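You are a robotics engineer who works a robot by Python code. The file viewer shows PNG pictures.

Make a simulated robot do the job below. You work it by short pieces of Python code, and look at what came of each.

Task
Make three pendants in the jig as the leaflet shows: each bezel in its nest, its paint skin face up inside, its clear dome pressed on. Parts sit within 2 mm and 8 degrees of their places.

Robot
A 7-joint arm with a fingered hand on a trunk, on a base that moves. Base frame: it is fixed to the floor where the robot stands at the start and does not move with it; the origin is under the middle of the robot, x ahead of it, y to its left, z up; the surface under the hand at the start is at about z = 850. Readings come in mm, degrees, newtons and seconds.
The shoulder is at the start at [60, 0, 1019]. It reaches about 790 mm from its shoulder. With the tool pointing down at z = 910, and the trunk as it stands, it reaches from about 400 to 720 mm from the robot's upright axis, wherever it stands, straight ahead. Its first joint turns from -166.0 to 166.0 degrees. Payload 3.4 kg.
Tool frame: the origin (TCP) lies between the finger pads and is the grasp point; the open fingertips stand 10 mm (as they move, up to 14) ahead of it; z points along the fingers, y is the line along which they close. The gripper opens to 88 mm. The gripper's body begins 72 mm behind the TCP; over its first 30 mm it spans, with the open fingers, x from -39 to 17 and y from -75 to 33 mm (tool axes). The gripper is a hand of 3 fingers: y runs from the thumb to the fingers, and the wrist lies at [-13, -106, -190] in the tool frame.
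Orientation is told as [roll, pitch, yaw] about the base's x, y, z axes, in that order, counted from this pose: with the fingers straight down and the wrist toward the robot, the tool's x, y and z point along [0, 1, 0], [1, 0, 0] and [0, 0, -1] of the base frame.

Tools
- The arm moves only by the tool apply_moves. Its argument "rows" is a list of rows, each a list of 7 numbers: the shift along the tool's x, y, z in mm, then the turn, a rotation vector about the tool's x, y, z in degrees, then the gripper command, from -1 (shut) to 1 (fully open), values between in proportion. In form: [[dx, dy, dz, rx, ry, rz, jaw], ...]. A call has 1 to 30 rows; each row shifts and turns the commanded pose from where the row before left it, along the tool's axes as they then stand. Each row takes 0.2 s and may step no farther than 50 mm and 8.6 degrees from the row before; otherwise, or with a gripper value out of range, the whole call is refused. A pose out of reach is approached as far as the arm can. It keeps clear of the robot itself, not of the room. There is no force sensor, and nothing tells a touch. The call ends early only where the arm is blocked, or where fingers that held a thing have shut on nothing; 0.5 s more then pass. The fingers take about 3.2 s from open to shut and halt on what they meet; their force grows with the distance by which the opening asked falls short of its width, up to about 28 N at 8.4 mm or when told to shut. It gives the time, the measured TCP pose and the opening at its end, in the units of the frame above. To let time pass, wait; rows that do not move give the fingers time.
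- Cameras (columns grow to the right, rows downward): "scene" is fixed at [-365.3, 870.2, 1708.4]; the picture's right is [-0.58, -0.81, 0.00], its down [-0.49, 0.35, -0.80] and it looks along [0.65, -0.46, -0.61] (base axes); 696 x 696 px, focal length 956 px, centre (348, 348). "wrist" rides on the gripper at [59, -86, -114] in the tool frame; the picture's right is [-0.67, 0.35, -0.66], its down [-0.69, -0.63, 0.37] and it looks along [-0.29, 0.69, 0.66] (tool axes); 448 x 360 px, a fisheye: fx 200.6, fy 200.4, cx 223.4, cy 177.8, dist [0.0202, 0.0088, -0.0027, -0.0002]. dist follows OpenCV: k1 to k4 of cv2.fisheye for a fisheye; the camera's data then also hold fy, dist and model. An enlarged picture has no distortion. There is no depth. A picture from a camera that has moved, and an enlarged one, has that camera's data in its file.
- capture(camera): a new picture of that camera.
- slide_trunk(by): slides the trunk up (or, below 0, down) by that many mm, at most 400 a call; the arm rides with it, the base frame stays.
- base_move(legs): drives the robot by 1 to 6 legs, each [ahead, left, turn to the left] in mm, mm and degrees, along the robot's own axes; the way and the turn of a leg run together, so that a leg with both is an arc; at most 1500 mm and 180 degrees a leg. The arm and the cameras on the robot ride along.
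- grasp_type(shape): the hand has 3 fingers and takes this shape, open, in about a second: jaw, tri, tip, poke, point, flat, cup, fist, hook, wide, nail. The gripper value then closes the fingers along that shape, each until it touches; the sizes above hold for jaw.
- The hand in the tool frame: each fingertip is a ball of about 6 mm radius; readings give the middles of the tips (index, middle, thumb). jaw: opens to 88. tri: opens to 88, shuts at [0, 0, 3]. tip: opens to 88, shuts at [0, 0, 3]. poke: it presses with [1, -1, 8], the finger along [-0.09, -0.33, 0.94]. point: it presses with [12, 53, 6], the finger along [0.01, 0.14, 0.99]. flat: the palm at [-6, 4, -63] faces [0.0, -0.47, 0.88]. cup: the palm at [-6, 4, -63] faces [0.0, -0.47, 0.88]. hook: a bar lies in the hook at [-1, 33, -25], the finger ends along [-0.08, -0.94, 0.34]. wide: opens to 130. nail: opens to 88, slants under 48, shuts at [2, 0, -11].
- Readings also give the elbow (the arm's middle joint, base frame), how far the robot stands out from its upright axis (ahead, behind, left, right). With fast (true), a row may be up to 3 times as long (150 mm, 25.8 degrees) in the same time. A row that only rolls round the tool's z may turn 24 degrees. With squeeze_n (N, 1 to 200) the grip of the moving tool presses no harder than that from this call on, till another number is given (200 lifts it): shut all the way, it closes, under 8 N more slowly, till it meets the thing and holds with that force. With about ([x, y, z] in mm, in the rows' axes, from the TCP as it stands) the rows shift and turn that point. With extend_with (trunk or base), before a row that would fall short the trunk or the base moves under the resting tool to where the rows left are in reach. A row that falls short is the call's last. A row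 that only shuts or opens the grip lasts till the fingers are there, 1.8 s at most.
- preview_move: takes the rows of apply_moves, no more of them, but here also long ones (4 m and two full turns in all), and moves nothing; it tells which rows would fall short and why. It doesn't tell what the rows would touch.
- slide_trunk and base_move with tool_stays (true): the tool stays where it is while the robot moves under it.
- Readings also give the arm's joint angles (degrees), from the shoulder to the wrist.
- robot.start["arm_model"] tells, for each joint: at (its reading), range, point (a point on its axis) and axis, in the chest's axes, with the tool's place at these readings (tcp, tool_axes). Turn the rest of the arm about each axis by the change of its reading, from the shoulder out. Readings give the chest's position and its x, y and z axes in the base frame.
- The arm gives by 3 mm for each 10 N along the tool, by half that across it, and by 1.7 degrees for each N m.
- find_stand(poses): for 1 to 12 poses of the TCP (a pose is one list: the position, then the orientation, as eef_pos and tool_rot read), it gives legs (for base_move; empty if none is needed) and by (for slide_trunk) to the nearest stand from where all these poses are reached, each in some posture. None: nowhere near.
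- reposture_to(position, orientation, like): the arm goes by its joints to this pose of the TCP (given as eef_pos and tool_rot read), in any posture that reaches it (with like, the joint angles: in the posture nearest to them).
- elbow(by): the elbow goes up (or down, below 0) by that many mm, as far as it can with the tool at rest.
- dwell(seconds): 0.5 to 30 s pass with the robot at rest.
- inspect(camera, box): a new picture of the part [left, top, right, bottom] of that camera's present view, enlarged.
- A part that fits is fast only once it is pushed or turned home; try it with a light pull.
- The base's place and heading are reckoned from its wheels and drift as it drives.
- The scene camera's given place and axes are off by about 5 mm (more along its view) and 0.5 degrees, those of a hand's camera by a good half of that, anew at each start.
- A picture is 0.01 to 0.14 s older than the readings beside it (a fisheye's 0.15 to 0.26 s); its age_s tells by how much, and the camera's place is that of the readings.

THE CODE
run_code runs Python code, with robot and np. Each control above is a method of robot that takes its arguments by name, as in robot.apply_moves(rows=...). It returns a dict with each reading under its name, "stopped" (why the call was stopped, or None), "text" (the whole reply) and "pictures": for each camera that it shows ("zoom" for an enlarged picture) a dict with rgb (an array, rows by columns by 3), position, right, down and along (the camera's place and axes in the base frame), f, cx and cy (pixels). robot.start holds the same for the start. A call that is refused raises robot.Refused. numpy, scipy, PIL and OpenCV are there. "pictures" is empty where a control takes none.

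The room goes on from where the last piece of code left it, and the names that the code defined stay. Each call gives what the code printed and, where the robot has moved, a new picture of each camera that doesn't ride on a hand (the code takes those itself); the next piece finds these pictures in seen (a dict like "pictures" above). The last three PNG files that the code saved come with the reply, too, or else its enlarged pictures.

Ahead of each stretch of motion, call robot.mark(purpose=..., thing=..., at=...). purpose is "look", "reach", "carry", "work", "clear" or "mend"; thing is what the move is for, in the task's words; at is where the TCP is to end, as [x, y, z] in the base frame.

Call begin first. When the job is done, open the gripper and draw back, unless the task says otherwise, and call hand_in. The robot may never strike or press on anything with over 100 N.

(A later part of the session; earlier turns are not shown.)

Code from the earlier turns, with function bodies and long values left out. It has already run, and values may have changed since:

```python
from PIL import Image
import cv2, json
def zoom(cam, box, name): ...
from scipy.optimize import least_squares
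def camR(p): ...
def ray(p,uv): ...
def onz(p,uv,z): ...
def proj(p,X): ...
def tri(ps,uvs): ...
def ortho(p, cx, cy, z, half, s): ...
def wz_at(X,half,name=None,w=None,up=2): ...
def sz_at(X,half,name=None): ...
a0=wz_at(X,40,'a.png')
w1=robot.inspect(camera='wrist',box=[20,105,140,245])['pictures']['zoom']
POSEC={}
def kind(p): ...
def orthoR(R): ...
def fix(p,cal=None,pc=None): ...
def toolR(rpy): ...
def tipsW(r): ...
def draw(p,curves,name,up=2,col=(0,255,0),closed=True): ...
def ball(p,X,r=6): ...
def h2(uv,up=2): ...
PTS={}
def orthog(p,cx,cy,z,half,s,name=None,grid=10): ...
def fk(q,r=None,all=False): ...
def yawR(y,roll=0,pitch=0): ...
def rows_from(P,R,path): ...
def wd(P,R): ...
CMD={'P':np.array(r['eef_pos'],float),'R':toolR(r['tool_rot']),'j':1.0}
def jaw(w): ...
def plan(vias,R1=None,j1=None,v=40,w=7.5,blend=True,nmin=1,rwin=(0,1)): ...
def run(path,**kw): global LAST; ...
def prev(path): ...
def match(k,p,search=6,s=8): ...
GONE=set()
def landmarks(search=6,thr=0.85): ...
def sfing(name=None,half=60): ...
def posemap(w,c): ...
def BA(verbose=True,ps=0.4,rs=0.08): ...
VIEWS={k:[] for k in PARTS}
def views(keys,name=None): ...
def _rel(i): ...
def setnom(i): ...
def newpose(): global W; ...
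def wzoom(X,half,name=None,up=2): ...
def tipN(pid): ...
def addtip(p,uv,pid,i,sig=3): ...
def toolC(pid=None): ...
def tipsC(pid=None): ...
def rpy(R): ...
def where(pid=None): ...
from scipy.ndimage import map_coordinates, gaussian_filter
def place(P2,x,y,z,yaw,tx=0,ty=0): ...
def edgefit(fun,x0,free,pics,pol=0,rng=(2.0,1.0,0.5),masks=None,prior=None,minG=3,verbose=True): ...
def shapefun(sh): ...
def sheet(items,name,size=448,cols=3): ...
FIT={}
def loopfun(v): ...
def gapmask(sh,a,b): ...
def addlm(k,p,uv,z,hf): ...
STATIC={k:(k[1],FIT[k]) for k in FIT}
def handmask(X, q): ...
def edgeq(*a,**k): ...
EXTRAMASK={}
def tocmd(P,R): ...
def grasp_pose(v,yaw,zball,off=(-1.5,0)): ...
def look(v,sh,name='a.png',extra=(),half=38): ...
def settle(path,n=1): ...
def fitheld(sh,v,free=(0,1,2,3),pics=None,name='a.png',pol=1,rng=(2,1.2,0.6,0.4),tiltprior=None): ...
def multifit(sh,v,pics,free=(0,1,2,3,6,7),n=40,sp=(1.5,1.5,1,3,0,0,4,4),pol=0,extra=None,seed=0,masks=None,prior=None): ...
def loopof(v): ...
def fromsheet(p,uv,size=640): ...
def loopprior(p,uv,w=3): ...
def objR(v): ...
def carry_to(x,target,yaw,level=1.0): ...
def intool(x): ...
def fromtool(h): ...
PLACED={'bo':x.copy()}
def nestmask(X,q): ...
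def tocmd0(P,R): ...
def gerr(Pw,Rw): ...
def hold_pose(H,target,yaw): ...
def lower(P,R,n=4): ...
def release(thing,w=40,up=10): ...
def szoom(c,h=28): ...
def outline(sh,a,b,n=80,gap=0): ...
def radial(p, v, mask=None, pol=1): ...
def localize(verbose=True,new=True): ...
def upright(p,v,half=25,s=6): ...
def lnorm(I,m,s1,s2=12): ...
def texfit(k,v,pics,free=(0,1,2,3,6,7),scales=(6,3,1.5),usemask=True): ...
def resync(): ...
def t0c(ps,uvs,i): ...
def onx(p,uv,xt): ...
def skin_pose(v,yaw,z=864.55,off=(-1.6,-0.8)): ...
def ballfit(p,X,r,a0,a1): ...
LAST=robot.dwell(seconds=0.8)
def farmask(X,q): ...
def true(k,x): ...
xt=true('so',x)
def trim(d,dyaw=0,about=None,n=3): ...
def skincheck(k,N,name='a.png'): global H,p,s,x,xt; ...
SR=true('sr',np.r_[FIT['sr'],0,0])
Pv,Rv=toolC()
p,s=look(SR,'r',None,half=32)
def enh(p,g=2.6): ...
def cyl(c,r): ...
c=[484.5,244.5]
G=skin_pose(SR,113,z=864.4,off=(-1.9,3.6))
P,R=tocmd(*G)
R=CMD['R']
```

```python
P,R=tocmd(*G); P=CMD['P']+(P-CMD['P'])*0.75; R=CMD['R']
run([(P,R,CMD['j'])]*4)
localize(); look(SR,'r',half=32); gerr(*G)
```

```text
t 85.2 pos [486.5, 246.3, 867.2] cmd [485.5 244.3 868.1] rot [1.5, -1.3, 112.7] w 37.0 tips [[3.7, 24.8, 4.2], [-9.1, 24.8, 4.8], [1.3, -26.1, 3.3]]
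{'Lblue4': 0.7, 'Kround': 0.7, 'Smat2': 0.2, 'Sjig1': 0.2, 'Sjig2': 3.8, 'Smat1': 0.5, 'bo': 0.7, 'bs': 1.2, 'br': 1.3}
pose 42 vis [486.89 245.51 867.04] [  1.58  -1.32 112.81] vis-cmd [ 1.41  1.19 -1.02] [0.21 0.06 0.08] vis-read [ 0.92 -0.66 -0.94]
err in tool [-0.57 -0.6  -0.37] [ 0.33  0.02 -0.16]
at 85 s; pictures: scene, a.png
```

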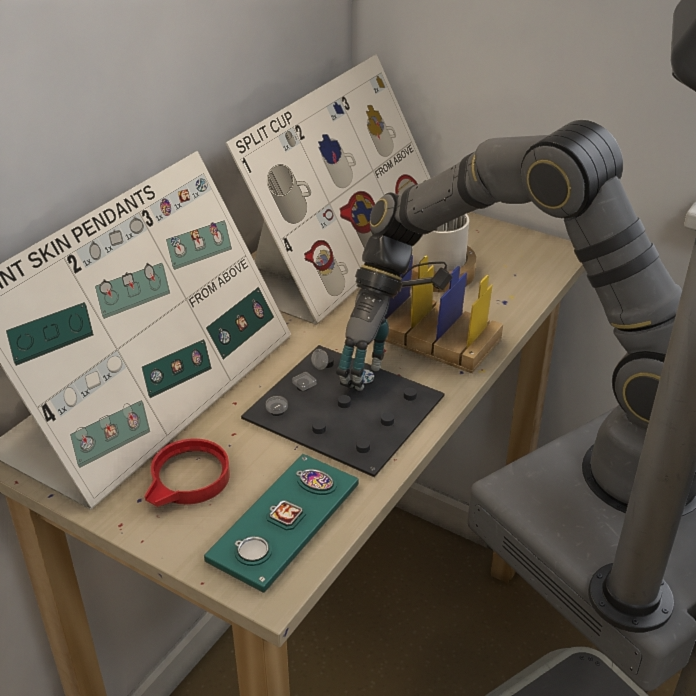

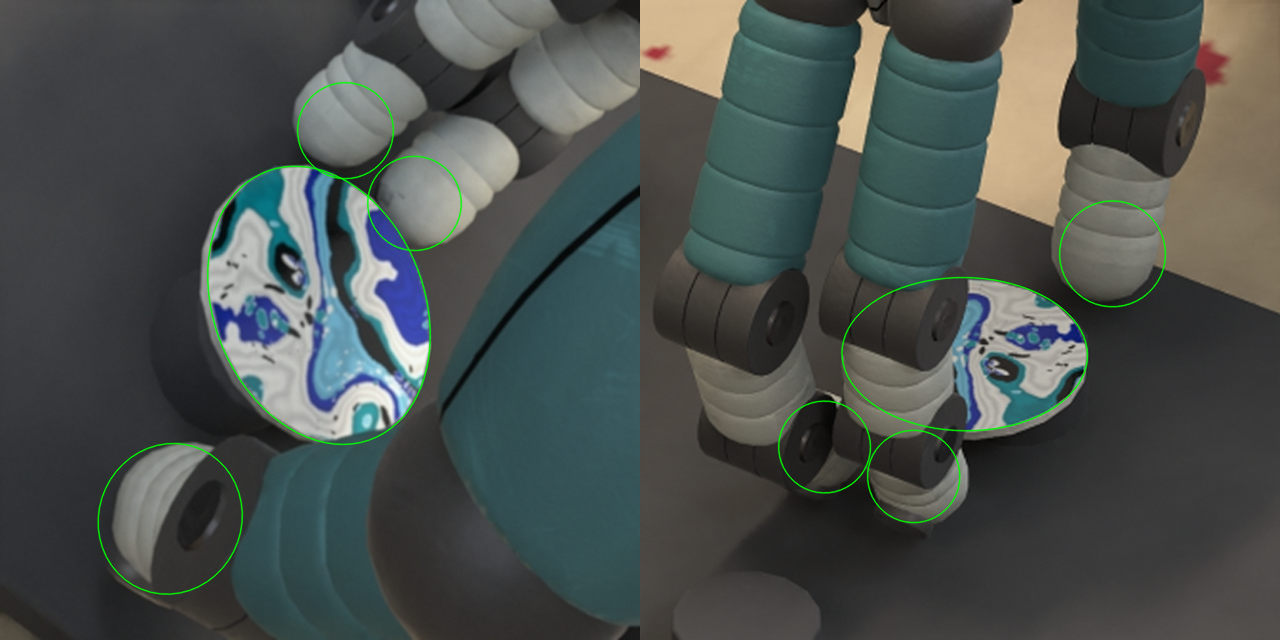

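```python
P,R=tocmd(*G); R=CMD['R']
run([(P,R,CMD['j'])]*3)
localize(); gerr(*G)
if 867.0<toolC()[0][2]<867.8:
    run([(P,R,jaw(19))],squeeze_n=4)
    del STATIC['sr']; GONE.add('Kround')
    localize(); Pv,Rv=toolC(); v=np.r_[Pv+Rv@[-1.7,-0.3,2],FIT['sr'][3:]]
    p,s=look(v,'r',None); x=texfit('sr',v,[p,s]); H=intool(x); print(H[0]); look(true('sr',x),'r','b.png',half=30); print(tipsC().round(2))
```

```text
t 85.9 pos [487.5, 245.2, 868.7] cmd [486.3 244.  868.4] rot [1.5, -1.3, 112.7] w 37.0 tips [[3.7, 24.8, 4.2], [-9.1, 24.8, 4.8], [1.3, -26.1, 3.3]]
{'Lblue4': 0.5, 'Kround': 0.3, 'Smat2': 0.2, 'Sjig1': 0.3, 'Sjig2': 4.0, 'Smat1': 0.6, 'bo': 0.7, 'bs': 1.1, 'br': 1.1}
pose 43 vis [487.32 245.57 867.46] [  1.57  -1.32 112.81] vis-cmd [ 1.07  1.59 -0.95] [0.21 0.04 0.07] vis-read [ 0.18 -0.02 -1.18]
err in tool [-0.15 -0.5   0.06] [ 0.33  0.04 -0.17]
t 87.2 pos [487.5, 245.2, 868.7] cmd [486.3 244.  868.4] rot [1.5, -1.3, 112.7] w 22.8 tips [[5.7, 17.0, 4.1], [-9.5, 18.1, 4.1], [0.0, -19.3, 2.3]]
{'Lblue4': 0.3, 'Smat2': 0.3, 'Sjig1': 0.2, 'Sjig2': 4.1, 'Smat1': 0.6, 'bo': 0.8, 'bs': 1.4, 'br': 1.2}
pose 44 vis [487.51 245.55 867.62] [  1.55  -1.33 112.8 ] vis-cmd [ 1.26  1.57 -0.79] [0.22 0.03 0.07] vis-read [ 0.36 -0.05 -1.03]
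sr [490.34 247.22 865.59  23.    15.24  14.8    0.63  -0.25] res [0.07, 0.22] [8166, 5207]
[-3.31159882  0.3922313   1.9513325 ]
[[475.53 259.05 864.07]
 [489.11 265.96 863.68]
 [494.91 227.79 864.87]]
at 87 s; pictures: scene, b.png
```

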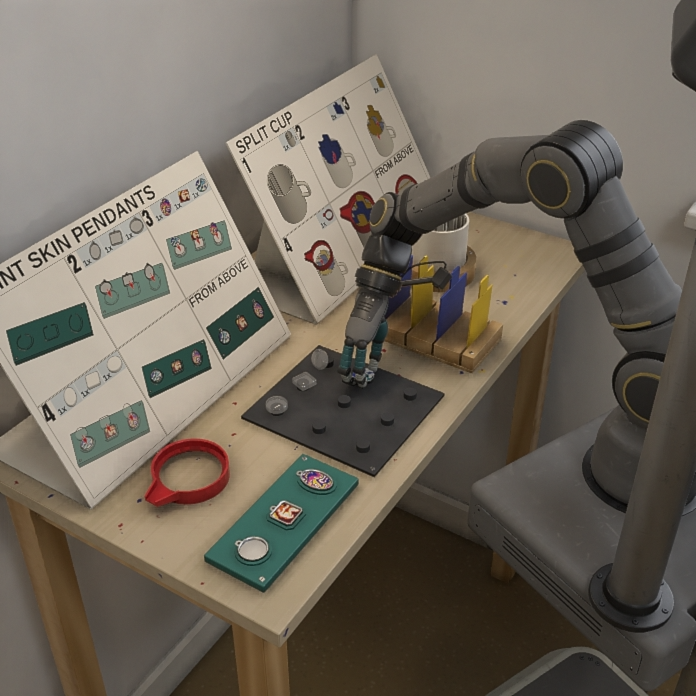

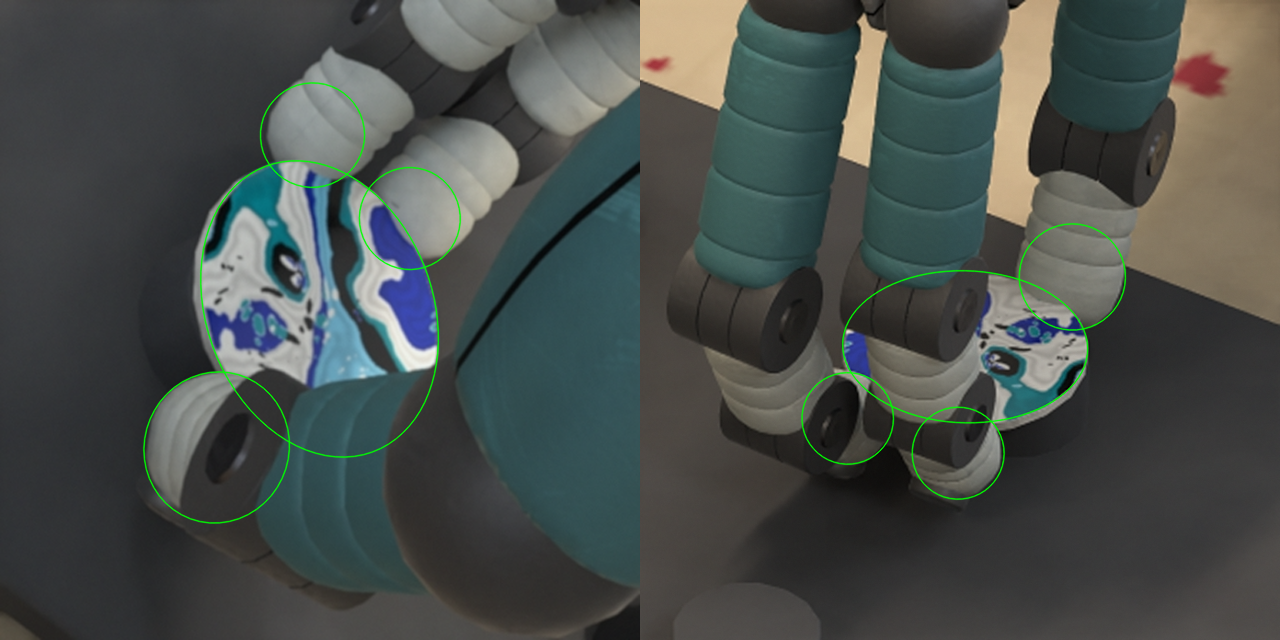

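```python
N=PLACED['br']
robot.mark(purpose='carry',thing='round paint skin',at=[300,535,875])
run([(P+[0,0,1.5],R,CMD['j'])]+[(P+[0,0,4],R,CMD['j'])]*4)
skincheck('sr',N,'b.png')
if 1.4<H[0][2]<2.6 and abs(H[0][0]+3)<1.3 and x[2]>868 and np.abs(x[6:]).max()<4:
    OFF=np.array([-1.3,2.0,-1.0]); Ht=intool(np.r_[xt[:6],xt[6:]*0.6])
    P,R=tocmd0(*hold_pose(Ht,[N[0],N[1],879.5],24.5))
    run(settle(plan([CMD['P']+[0,0,20],P+[0,0,13],P],R,None,v=36,rwin=(0.1,0.9)),3))
    skincheck('sr',N)
```

```text
t 88.2 pos [488.1, 245.1, 871.4] cmd [486.3 244.  872.4] rot [1.5, -1.3, 112.7] w 22.8 tips [[5.7, 17.0, 4.1], [-9.5, 18.1, 4.1], [0.1, -19.9, 2.0]]
{'Lblue4': 0.3, 'Smat2': 0.1, 'Sjig1': 0.1, 'Sjig2': 3.9, 'Smat1': 0.5, 'bo': 0.7, 'bs': 1.4, 'br': 1.5}
pose 45 vis [486.79 245.01 869.81] [  1.56  -1.33 112.8 ] vis-cmd [ 0.54  1.03 -2.6 ] [0.22 0.04 0.07] vis-read [-0.59 -0.46 -1.56]
sr [489.41 246.25 867.44  22.02  15.24  14.8   -1.16   0.65] res [0.09, 0.21] [8292, 5407]
[[474.8 258.5 866.3]
 [488.4 265.4 865.9]
 [494.3 226.7 867.4]]
[-2.96  0.08  2.29] err [ 187.2  -289.97] -3.48
at 88 s; pictures: scene, b.png
```

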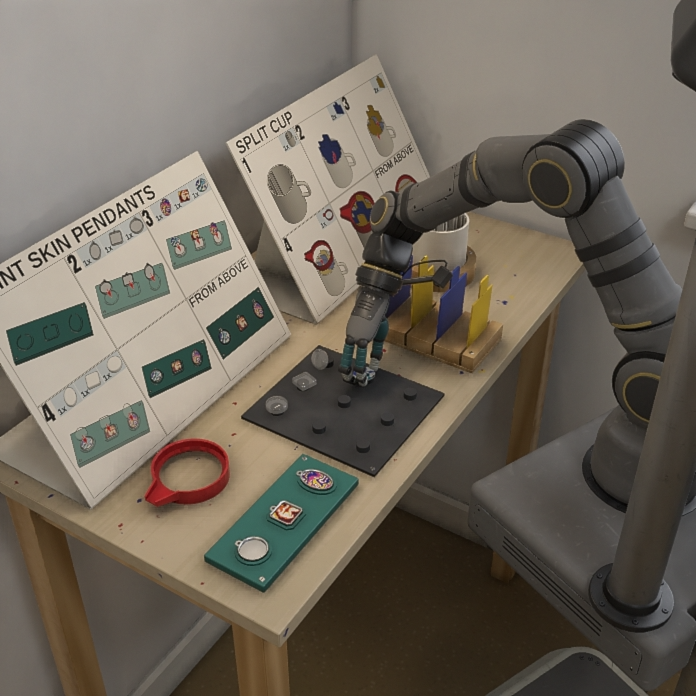

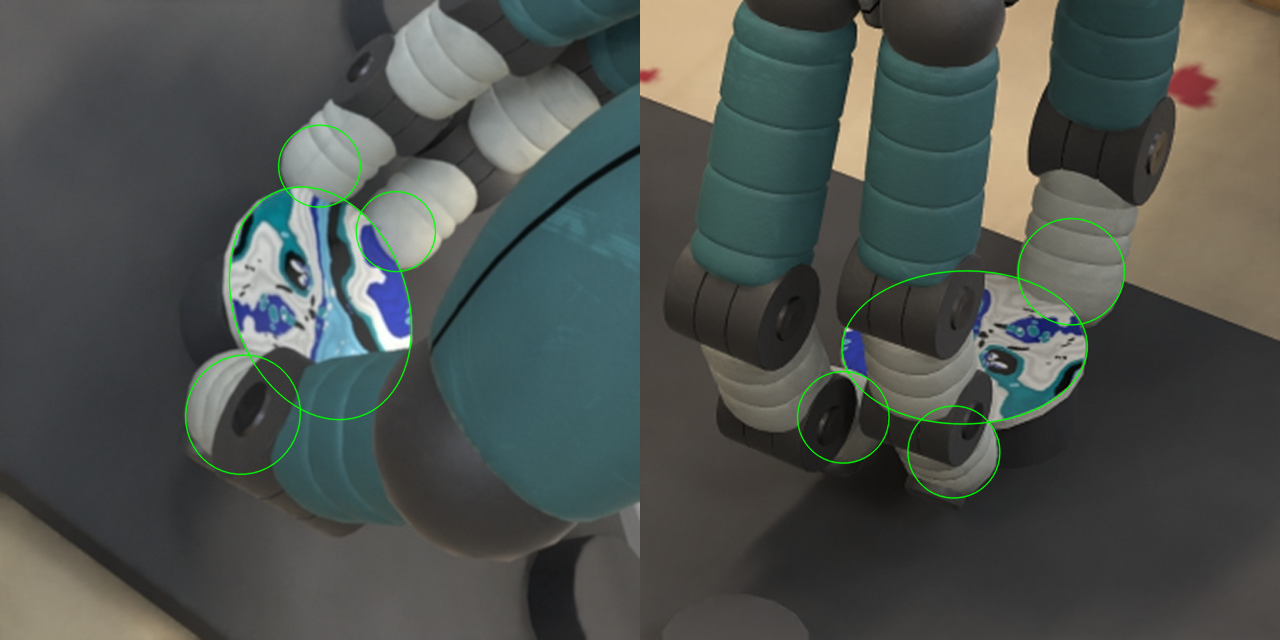

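```python
run([(CMD['P']+[0,0,1.5],R,CMD['j'])]*4)
skincheck('sr',N,'b.png')
if 1.4<H[0][2]<2.5 and abs(H[0][0]+3)<1.3 and np.abs(x[6:]).max()<2:
    OFF=np.array([-1.3,2.0,-1.0]); Ht=intool(np.r_[xt[:6],xt[6:]*0.6])
    P,R=tocmd0(*hold_pose(Ht,[N[0],N[1],879.5],24.5))
    run(settle(plan([CMD['P']+[0,0,20],P+[0,0,13],P],R,None,v=36,rwin=(0.1,0.9)),3))
    skincheck('sr',N)
```

```text
t 89.1 pos [486.8, 246.2, 873.0] cmd [486.3 244.  873.9] rot [1.5, -1.3, 112.7] w 22.7 tips [[5.7, 17.0, 4.1], [-10.1, 18.0, 4.6], [0.9, -19.3, 2.6]]
{'Lblue4': 0.3, 'Smat2': 0.2, 'Sjig1': 0.1, 'Sjig2': 3.8, 'Smat1': 0.5, 'bo': 0.7, 'bs': 1.0, 'br': 1.3}
pose 46 vis [487.49 245.1  871.36] [  1.58  -1.32 112.8 ] vis-cmd [ 1.24  1.12 -2.55] [0.2  0.05 0.07] vis-read [ 0.76 -1.   -2.19]
sr [490.4  246.52 869.03  23.69  15.24  14.8   -1.43   0.72] res [0.07, 0.22] [7966, 5245]
[[475.5 258.6 867.8]
 [489.7 265.7 866.9]
 [494.1 227.  868.3]]
[-3.29  0.13  2.25] err [ 188.18 -289.7 ] -1.81
t 93.0 pos [301.3, 535.0, 882.3] cmd [300.6 532.7 882.8] rot [0.9, -2.1, 113.3] w 21.4 tips [[5.7, 17.0, 4.1], [-10.0, 18.0, 3.1], [0.4, -20.5, 2.4]]
{'ns': 0.4, 'Sjig2': 0.2, 'bs': 0.4}
pose 47 vis [300.13 535.42 880.91] [  0.85  -2.04 113.27] vis-cmd [-0.48  2.69 -1.88] [-0.01 -0.   -0.11] vis-read [-0.89  0.26 -1.25]
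sr [303.38 536.64 878.18  21.35  15.24  14.8    2.    -1.14] res [0.09, 0.09] [8212, 7019]
[[288.1 548.9 877.5]
 [302.1 556.  878.3]
 [307.8 516.5 877.8]]
[-3.5  -0.26  2.67] err [1.17 0.41] -4.15
at 93 s; pictures: scene, b.png, a.png
```

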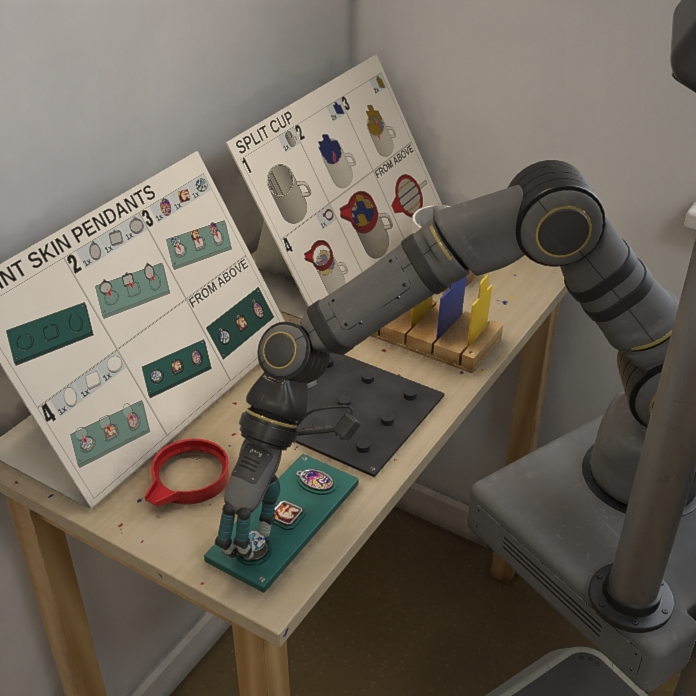

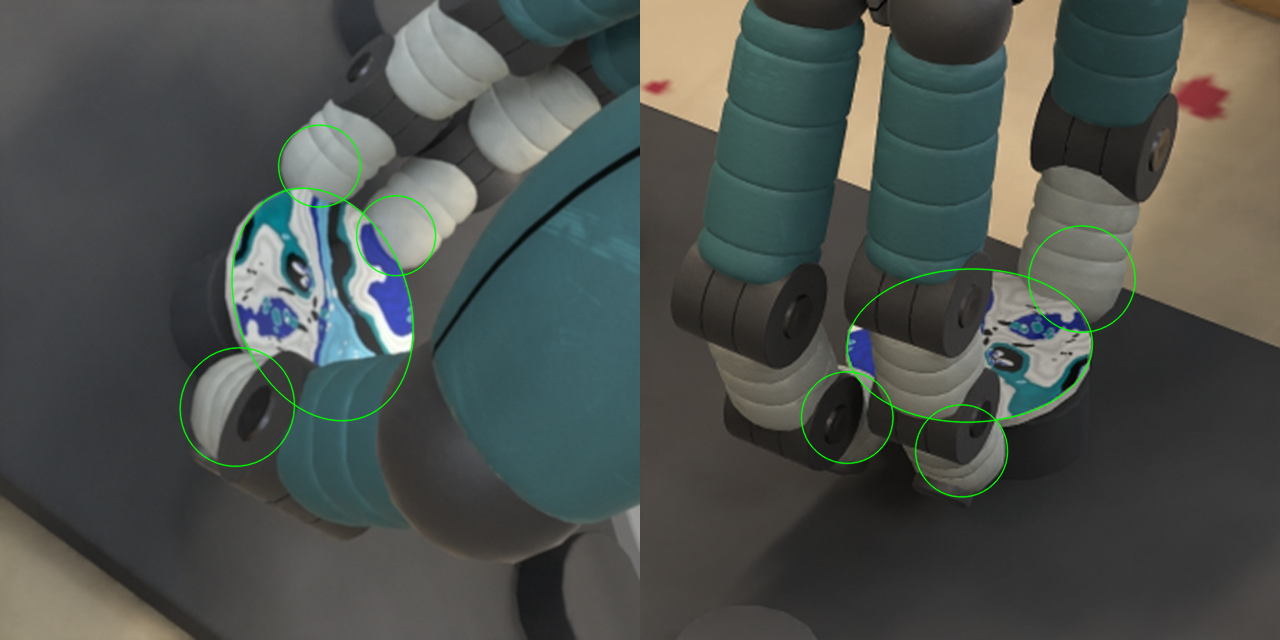

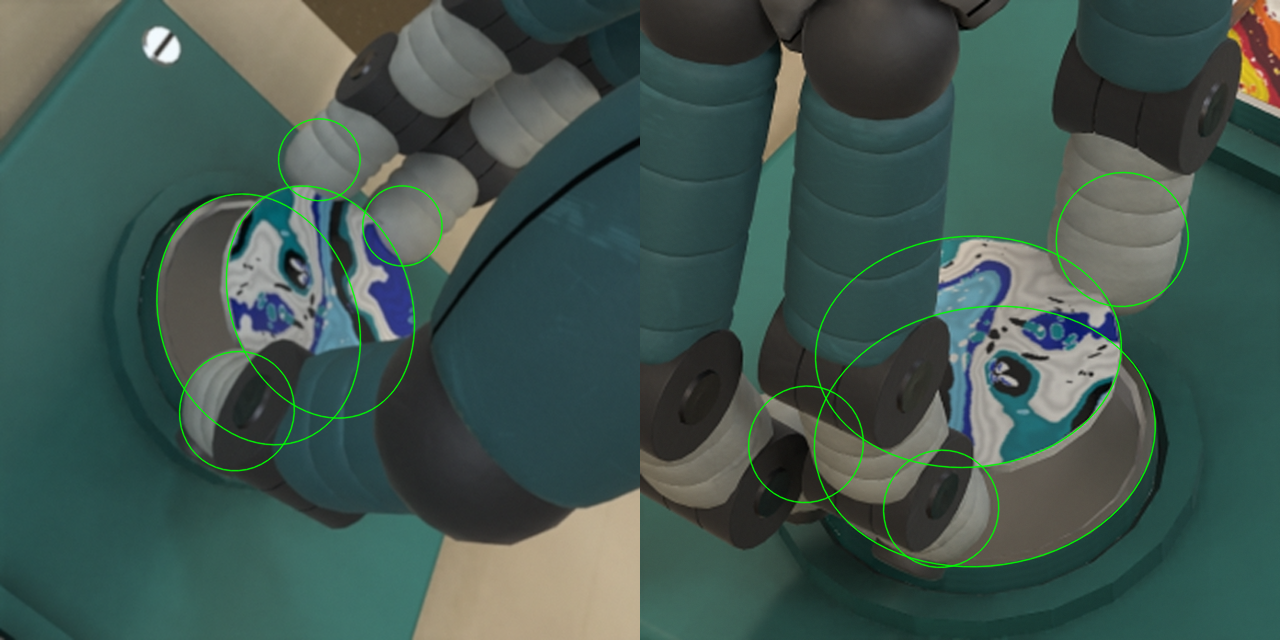

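```python
from matplotlib.path import Path as MPath
```

```text
Traceback (most recent call last):
  File "code76", line 2, in <module>
    from matplotlib.path import Path as MPath
ModuleNotFoundError: No module named 'matplotlib'
at 93 s; pictures: none, as the robot has not moved
```

```python
def refine(held=None,hh=(0.3,-1.5)):
    pid=W['pid']; items=[]
    for k,(sh,v) in STATIC.items():
        p=wzoom(v[:3],30 if k[0]!='S' else 20)
        if p is not None: items.append((k,sh,v,p,gaussian_filter(np.sqrt(p['rgb'].astype(float)).mean(2)*16,0.8)))
    c0=POSEC[pid].copy()
    for rg in (1.0,0.6,0.35):
        data=[]
        for k,sh,v,p,im in items:
            q=fix(p); X=shapefun(sh)(v); m=handmask(X,q); uv=proj(q,X)
            if k[0]=='n': m&=gapmask(sh,v[4],v[5])
            if k in EXTRAMASK: m&=EXTRAMASK[k](X,q)
            if held is not None:
                Y=shapefun(held[0])(np.r_[held[1][:4],held[1][4:6]+[1,1 if held[0]!='s' else 0],held[1][6:]]); hull=cv2.convexHull(proj(q,np.vstack([Y+[0,0,hh[0]],Y+[0,0,hh[1]]])).astype(np.float32))
                m&=np.array([cv2.pointPolygonTest(hull,tuple(map(float,u)),False)<0 for u in uv])
            tg=np.roll(uv,-1,0)-np.roll(uv,1,0); tg/=np.linalg.norm(tg,axis=1,keepdims=True); nr=np.c_[tg[:,1],-tg[:,0]]; nr*=np.sign(np.sum(nr*(uv-uv.mean(0))))
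            sc=q['f']/((X.mean(0)-q['position'])@q['along']); s=np.arange(-rg*sc-1,rg*sc+1.01,0.25); pts=uv[:,None]+nr[:,None]*s[None,:,None]
            g=-np.gradient(gaussian_filter(map_coordinates(im,[pts[...,1],pts[...,0]],order=1,mode='nearest'),(0,2)),axis=1)*4; kk=g.argmax(1)
            m&=(g.max(1)>1.5)&(kk>0)&(kk<len(s)-1)&(uv>3).all(1)&(uv[:,0]<im.shape[1]-3)&(uv[:,1]<im.shape[0]-3)
            if m.sum()>12: data.append((k,p,X[m],(uv+nr*s[kk][:,None])[m],nr[m],sc*(0.5 if k[0]=='S' else 0.2)))
        def res(c): return np.concatenate([(c-c0)/[.8,.8,.8,.15,.15,.15]]+[np.sum((proj(fix(p,None,{pid:c}),X)-t)*n,1)/sg for k,p,X,t,n,sg in data])
        so=least_squares(res,POSEC[pid],loss='cauchy',f_scale=1); POSEC[pid]=so.x
    print('refine',{d[0]:len(d[2]) for d in data},np.median(abs(so.fun)).round(2)); where()
def skincheck(k,N,name='a.png',new=True):
    global H,x,xt,p,s
    if new: localize(False)
    refine((k[1],fromtool(H))); x=fromtool(H)
    p,s=look(x,k[1],None); x=texfit(k,x,[p,s]); H=intool(x); xt=true(k,x); print(H[0].round(2),'err',(xt[:2]-N[:2]).round(2),round(xt[3]-N[3],2))
    look(xt,k[1],name,extra=[shapefun(k[1])(N)])
skincheck('sr',N,new=False)
```

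```text
refine {'ns': 57, 'nr': 28, 'Sjig2': 78, 'bs': 77, 'br': 26} 0.15
pose 47 vis [300.14 535.4  880.91] [  0.86  -2.08 113.28] vis-cmd [-0.47  2.68 -1.89] [ 0.02  0.02 -0.1 ] vis-read [-0.88  0.25 -1.25]
sr [303.4  536.64 878.19  21.33  15.24  14.8    2.14  -1.12] res [0.09, 0.09] [8205, 7009]
[-3.52 -0.25  2.66] err [1.19 0.41] -4.17
at 93 s; pictures: a.png
```

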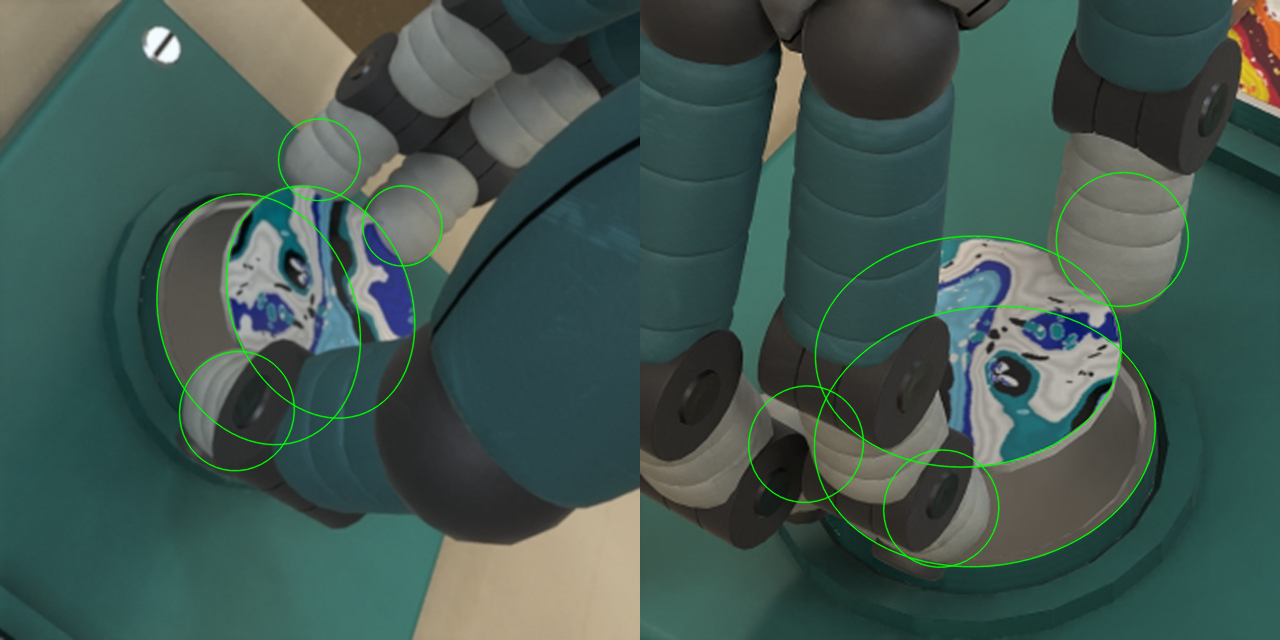

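```python
P,R=carry_to(xt,[N[0]+0.1,N[1],872.9],24.3,level=0.0)
run(lower(P,R,2)+[(P,R,CMD['j'])])
skincheck('sr',N)
```

```text
t 94.1 pos [299.6, 533.8, 877.8] cmd [299.6 532.1 877.5] rot [0.9, -2.1, 116.3] w 21.5 tips [[5.7, 17.0, 4.1], [-10.0, 18.0, 3.1], [0.4, -20.5, 2.4]]
refine {'ns': 57, 'nr': 18, 'Sjig2': 77, 'bs': 76, 'br': 20} 0.15
pose 48 vis [298.64 533.19 875.93] [  0.86  -2.04 116.3 ] vis-cmd [-0.95  1.05 -1.57] [ 0.04  0.11 -0.05] vis-read [-0.31 -0.33 -1.56]
sr [301.7  534.47 873.51  24.37  15.24  14.8    2.85  -1.79] res [0.1, 0.1] [8268, 6345]
[-3.35 -0.3   2.35] err [-0.51 -1.75] -1.13
at 94 s; pictures: scene, a.png
```

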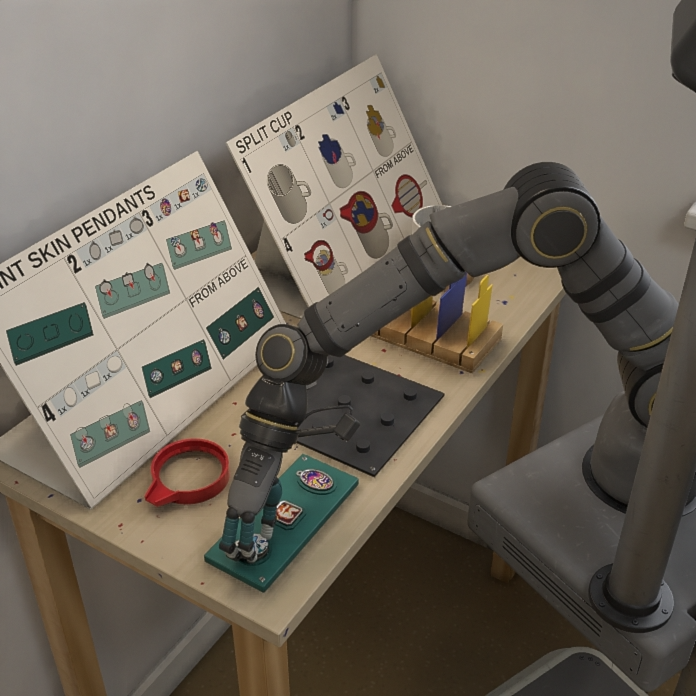

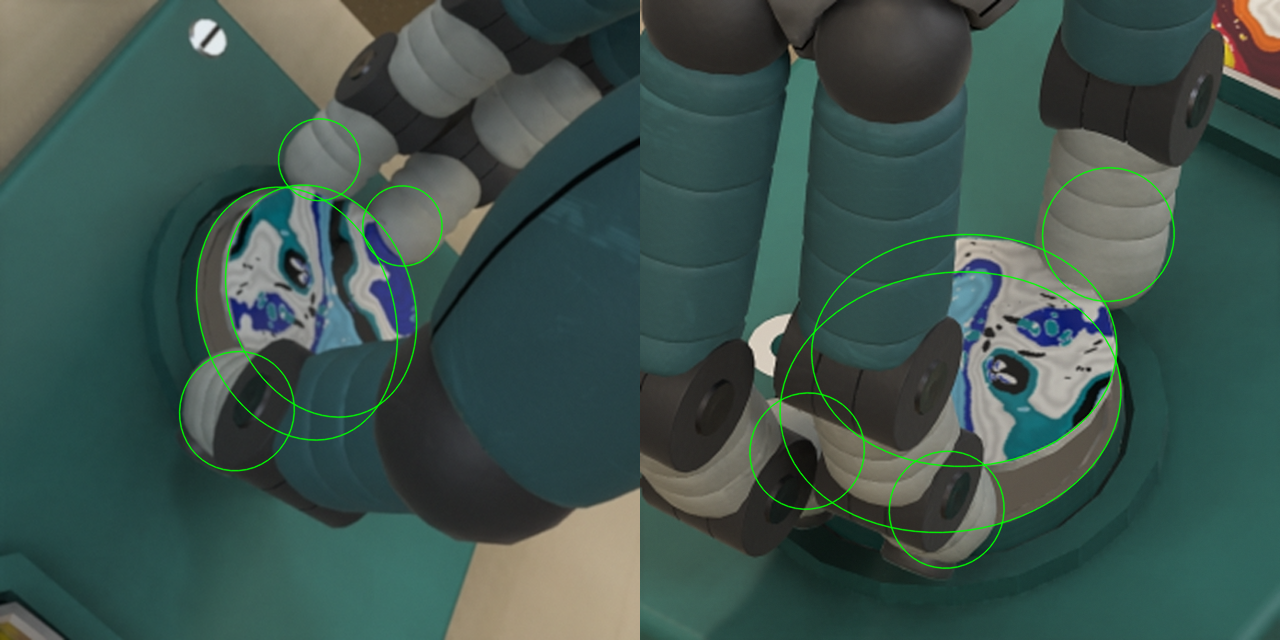

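```python
trim(np.array([0.5,1.5,-0.1])); skincheck('sr',N)
```

```text
t 94.8 pos [301.0, 535.3, 876.5] cmd [300.1 533.6 877.4] rot [0.7, -2.1, 116.1] w 24.4 tips [[5.7, 17.0, 4.1], [-10.0, 18.0, 3.1], [-0.1, -19.8, 2.2]]
refine {'ns': 57, 'nr': 20, 'Sjig2': 76, 'bs': 76, 'br': 23} 0.16
pose 49 vis [299.22 533.87 875.81] [  0.75  -2.08 116.35] vis-cmd [-0.87  0.24 -1.59] [ 0.12  0.04 -0.01] vis-read [-1.51 -0.83 -0.23]
sr [302.74 535.91 873.33  26.15  15.24  14.8    1.14  -2.95] res [0.09, 0.15] [8026, 5858]
[-4.09  0.17  2.43] err [ 0.53 -0.3 ] 0.65
at 95 s; pictures: scene, a.png
```

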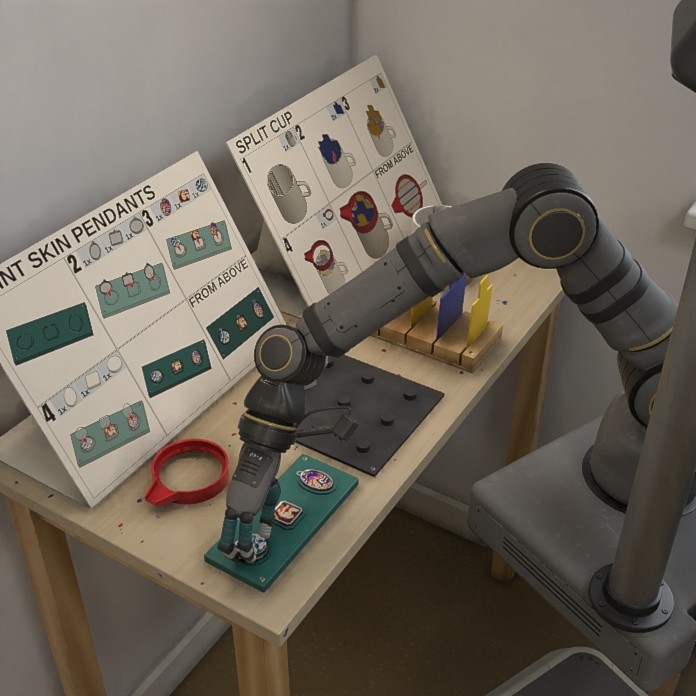

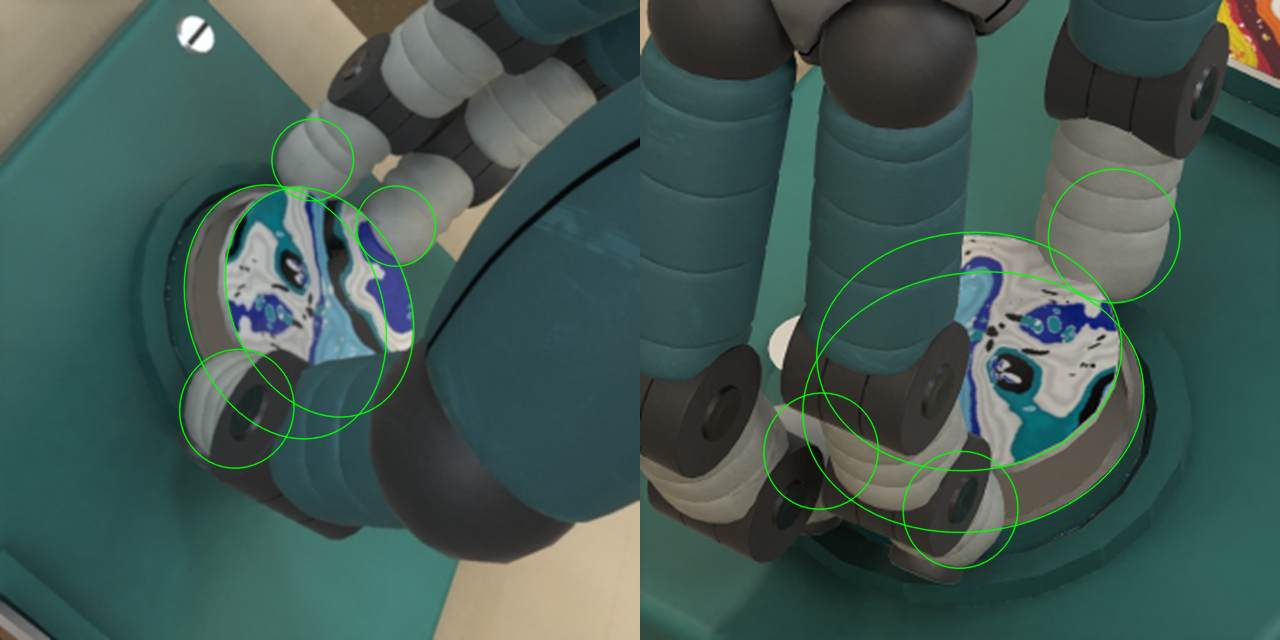

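```python
release('round paint skin',42,up=24)
s=szoom(N); Image.fromarray(s['rgb']).save('b.png')
newpose(); p=wzoom(N[:3],36,'a.png')
```

```text
t 97.1 pos [300.2, 533.5, 900.4] cmd [300.1 533.6 901.4] rot [0.7, -2.1, 116.1] w 41.6 tips [[5.2, 27.2, 3.4], [-9.4, 27.0, 4.2], [-0.3, -27.6, 2.2]]
at 97 s; pictures: scene, b.png, a.png
```

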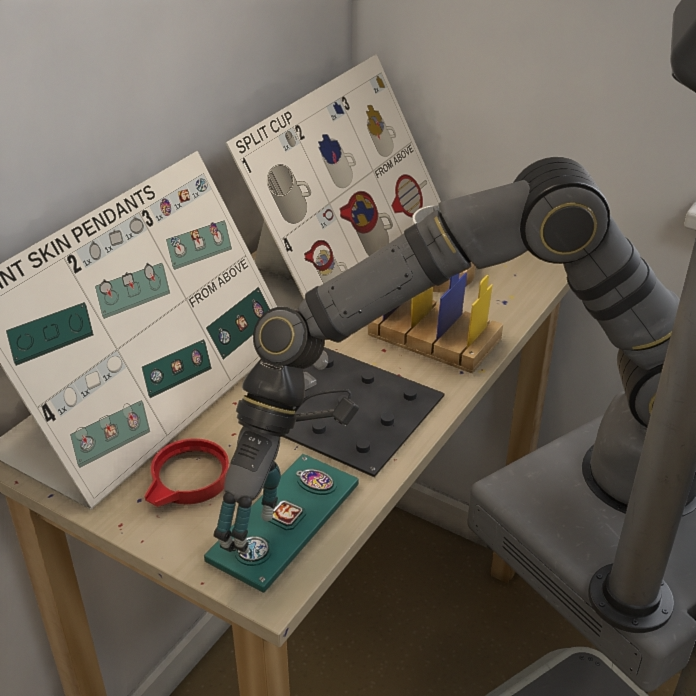

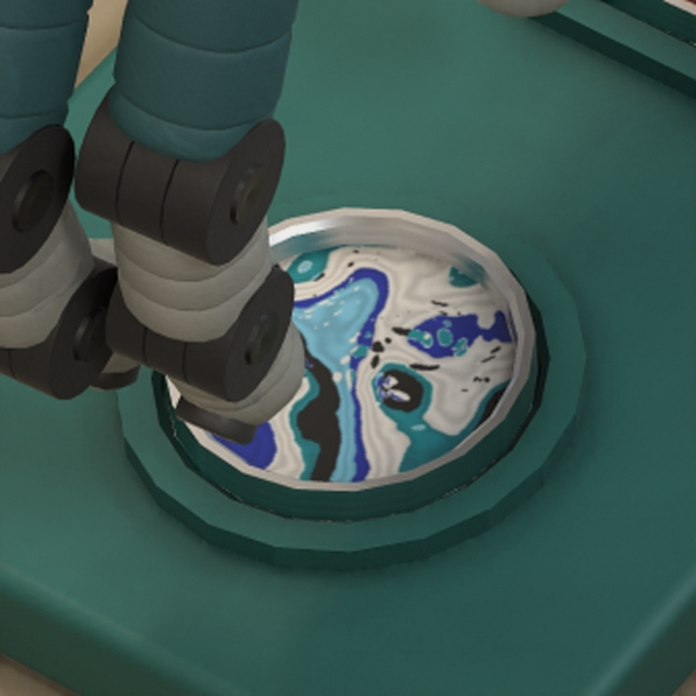

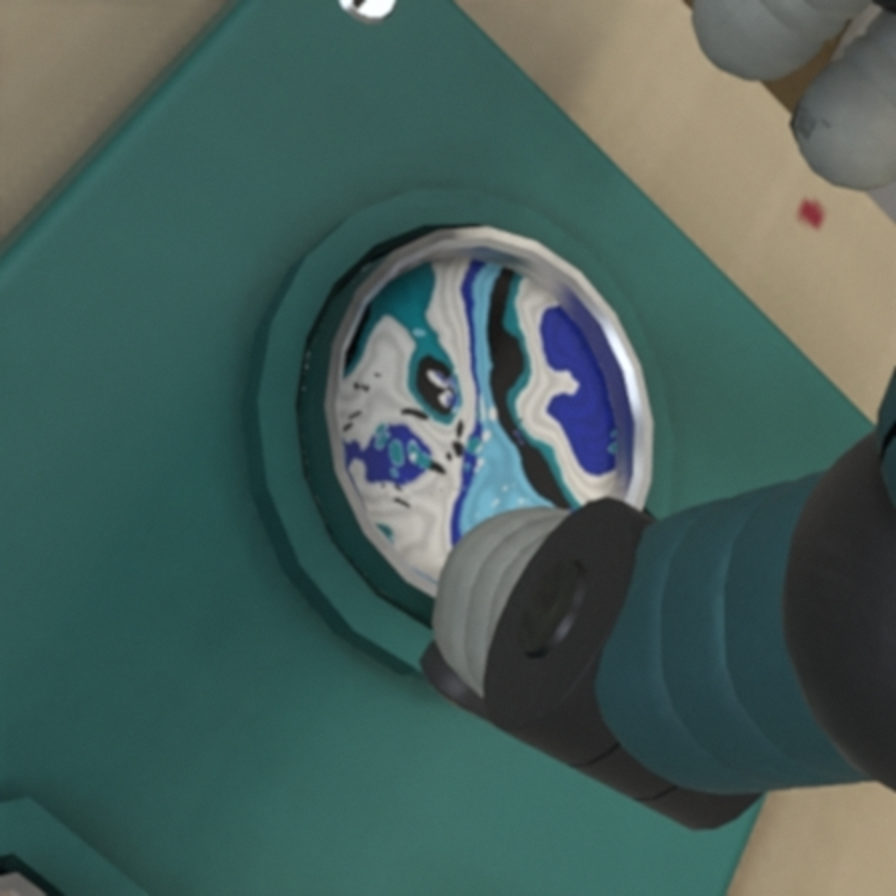

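```python
sheet([(enh(q,1.7),[]) for q in (VIEWS['ds'][0],VIEWS['ds'][1],VIEWS['dr'][0],VIEWS['dr'][1],VIEWS['dr'][2],VIEWS['do'][2])],'a.png',560,3)
```

```text
at 97 s; pictures: a.png
```

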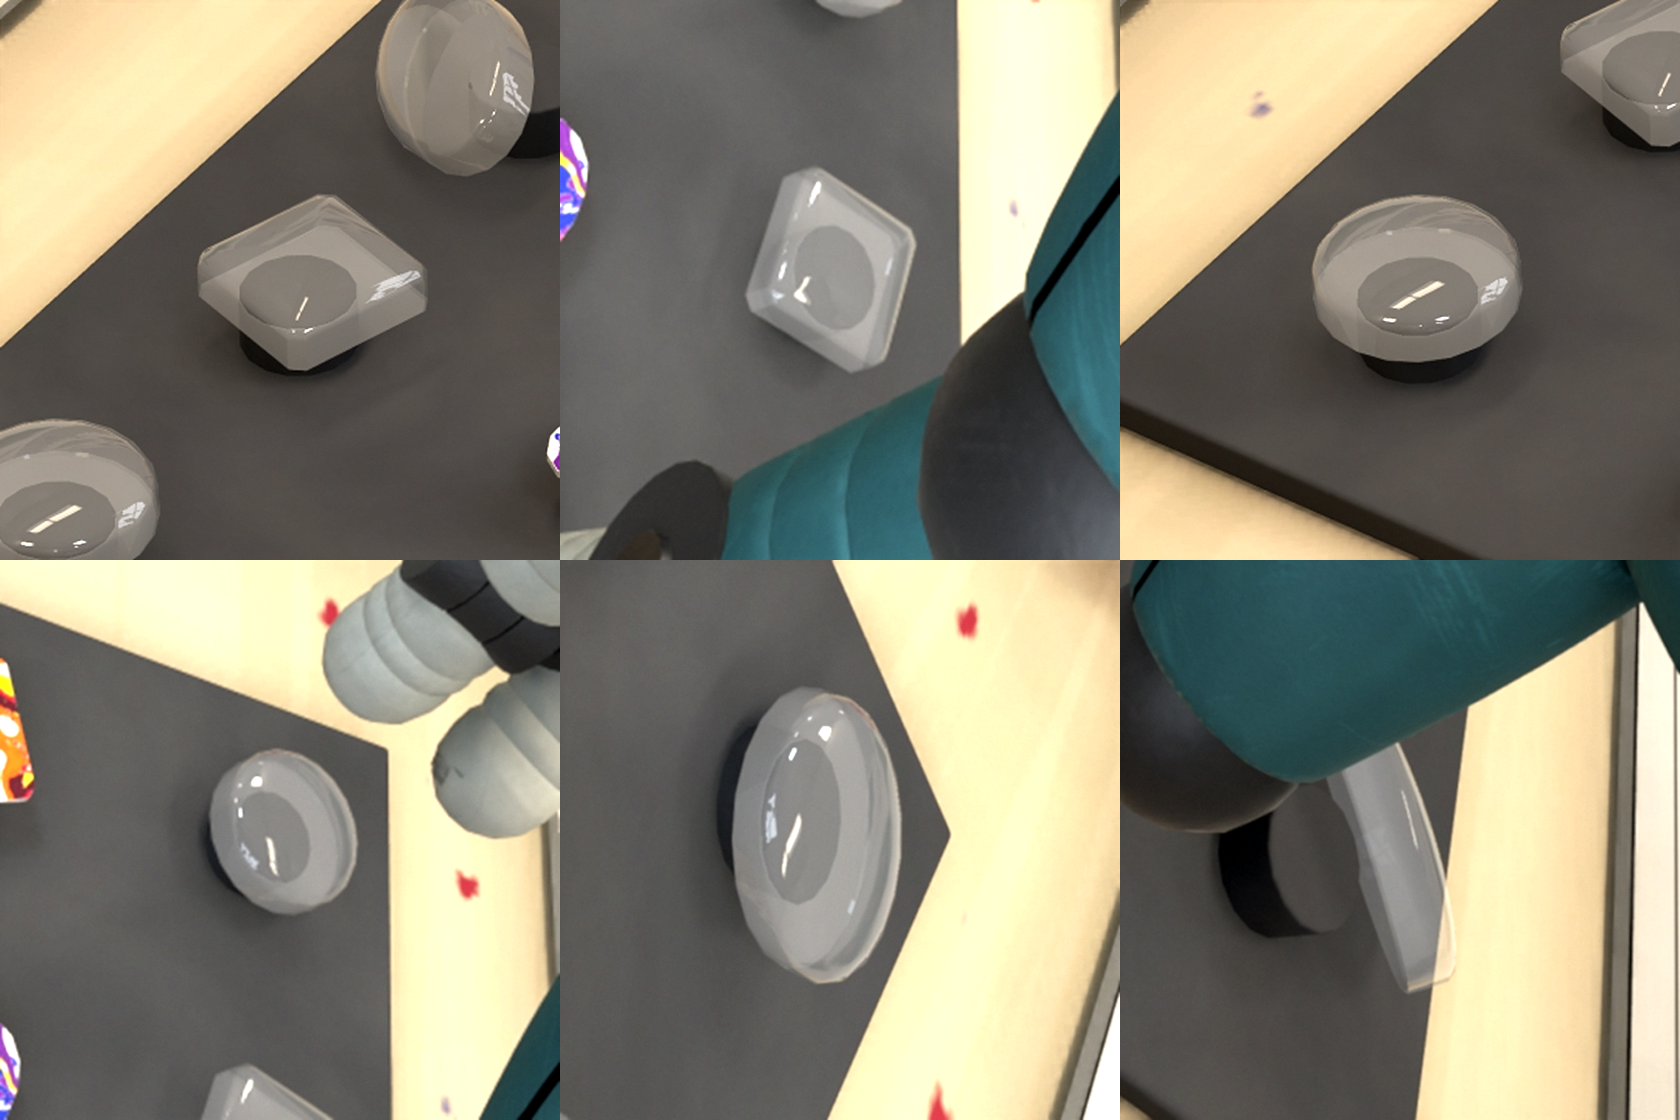

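```python
def domeverts(sh,v):
    # v: x,y,z(base),yaw,a,b,tx,ty,h1,h2
    if sh=='s':
        a,c=v[4],v[5]; V=np.array([[a,a-c],[a-c,a],[-a+c,a],[-a,a-c],[-a,-a+c],[-a+c,-a],[a-c,-a],[a,-a+c]])
    else:
        t=np.arange(20)*np.pi/10; V=np.c_[v[4]*np.cos(t),(v[5] if sh=='o' else v[4])*np.sin(t)]*1.008
    rings=[(1,0),(1,v[8]),(0.94,v[8]+0.45*v[9]),(0.78,v[8]+0.8*v[9]),(0.45,v[8]+v[9])]
    return [place(np.c_[V*s,np.full(len(V),z)],*v[:4],*v[6:8]) for s,z in rings]
def domefit(sh,v,free,pics,rng=(2,1.2,0.7,0.4),masks=None,verbose=True,prior=None,minG=2):
    x=np.array(v,float); free=list(free); qs=[fix(p) for p in pics]; ims=[gaussian_filter(np.sqrt(p['rgb'].astype(float))*16,(0.8,0.8,0)) for p in pics]
    for rg in rng:
        data=[]
        for j,(q,im) in enumerate(zip(qs,ims)):
            X=np.vstack(domeverts(sh,x)); uv=proj(q,X); hi=cv2.convexHull(uv.astype(np.float32),returnPoints=False).ravel(); hi=np.r_[hi,hi[0]]; U=uv[hi]; XX=X[hi]
            L=np.r_[0,np.cumsum(np.linalg.norm(np.diff(U,axis=0),axis=1))]; t=(np.arange(100)+0.5)*L[-1]/100; sg=np.searchsorted(L,t)-1; w=((t-L[sg])/(L[sg+1]-L[sg]))[:,None]
            u=U[sg]*(1-w)+U[sg+1]*w; X3=XX[sg]*(1-w)+XX[sg+1]*w; tg=U[sg+1]-U[sg]; tg/=np.linalg.norm(tg,axis=1,keepdims=True); nr=np.c_[tg[:,1],-tg[:,0]]; nr*=np.sign(np.sum(nr*(u-u.mean(0))))
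            sc=q['f']/((X.mean(0)-q['position'])@q['along']); s=np.arange(-rg*sc-1,rg*sc+1.01,0.25); pts=u[:,None]+nr[:,None]*s[None,:,None]
            pr=np.stack([map_coordinates(im[...,c],[pts[...,1],pts[...,0]],order=1,mode='nearest') for c in range(3)],-1)
            g=-(np.gradient(gaussian_filter(pr,(0,2,0)),axis=1)*4).mean(2); k=np.argmax(g*np.exp(-0.5*(s/(1.2*rg*sc))**2),1)
            ok=(g[np.arange(100),k]>minG)&(k>0)&(k<len(s)-1)&(u>2).all(1)&(u[:,0]<im.shape[1]-2)&(u[:,1]<im.shape[0]-2)
            if masks and masks[j] is not None: ok&=masks[j](X3,q)
            data.append((q,(u+nr*s[k][:,None])[ok],nr[ok],sc))
        def res(d):
            y=x.copy(); y[free]=d; X=np.vstack(domeverts(sh,y))
            r=[((proj(q,X)@n.T).max(0)-np.sum(t*n,1))/sc for q,t,n,sc in data if len(t)]
            if prior: r.append(prior(y))
            return np.concatenate(r)
        so=least_squares(res,x[free],loss='cauchy',f_scale=max(0.1,rg/5)); x[free]=so.x
    if verbose: print(sh,x.round(2),'med',np.median(abs(so.fun)).round(3),[len(d[1]) for d in data])
    return x
DR=domefit('r',[501,383,864,0,15.1,15.1,0,0,5.5,3],[0,1,2,4,8,9],VIEWS['dr'][:3],rng=(3,2,1.2,0.7,0.4))
for y0 in (0,6,12): DRk=domefit('r',np.r_[DR[:3],y0,DR[4:]],[0,1,2,3,4,8,9],VIEWS['dr'][:3],rng=(0.6,0.4))
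DS=domefit('s',[525,324.5,864,3,13.2,2,0,0,DR[8],DR[9]],[0,1,2,3,4,5,8,9],VIEWS['ds'][:2],rng=(3,2,1.2,0.7,0.4))
ax=np.array([-np.sin(np.radians(69)),np.cos(np.radians(69))])*50.6
def m_do(X,q): return proj(q,X)[:,1]>q['rgb'].shape[0]*0.42
VDO=[VIEWS['do'][0],a0,w1,VIEWS['do'][2]]
DO=domefit('o',[549,277,864.5,-21,20.1,12.6,ax[0],ax[1],DR[8],DR[9]],[0,1,2,3,6,7],VDO,rng=(3,2,1.2,0.7,0.4),masks=[None,None,None,m_do])
DO2=domefit('o',DO,range(10),VDO,rng=(0.7,0.4),masks=[None,None,None,m_do])
sheet([(enh(q,1.7),domeverts('r',DR)[:2]+domeverts('r',DR)[-1:]) for q in VIEWS['dr'][:3]]+[(enh(q,1.7),domeverts('s',DS)) for q in VIEWS['ds'][:2]]+[(enh(q,1.7),domeverts('o',DO)) for q in VDO],'a.png',500,3)
print('oval axes',objR(DO).round(3).T,'lowest',np.vstack(domeverts('o',DO))[:,2].min())
```

```text
r [501.57 383.1  864.2    0.    14.86  15.1    0.     0.     5.96   2.55] med 0.051 [100, 100, 100]
r [501.59 383.11 864.21   5.39  14.78  15.1    0.     0.     5.91   2.54] med 0.031 [100, 100, 100]
r [501.59 383.11 864.2    8.67  14.82  15.1    0.     0.     5.92   2.55] med 0.033 [100, 100, 100]
r [501.57 383.11 864.21  14.83  14.81  15.1    0.     0.     5.97   2.49] med 0.058 [100, 100, 100]
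s [523.01 324.98 864.23   3.56  13.     1.99   0.     0.     5.97   2.23] med 0.053 [100, 100]
o [553.61 277.02 863.54 -14.3   20.1   12.6  -40.12  15.58   5.96   2.55] med 0.087 [100, 98, 82, 33]
o [553.68 276.88 863.47 -15.65  19.85  12.45 -40.88  15.34   5.42   3.42] med 0.059 [100, 100, 83, 34]
oval axes [[ 0.957 -0.277 -0.082]
 [ 0.15   0.72  -0.677]
 [ 0.247  0.636  0.731]] lowest 854.8368569691482
at 97 s; pictures: a.png
```

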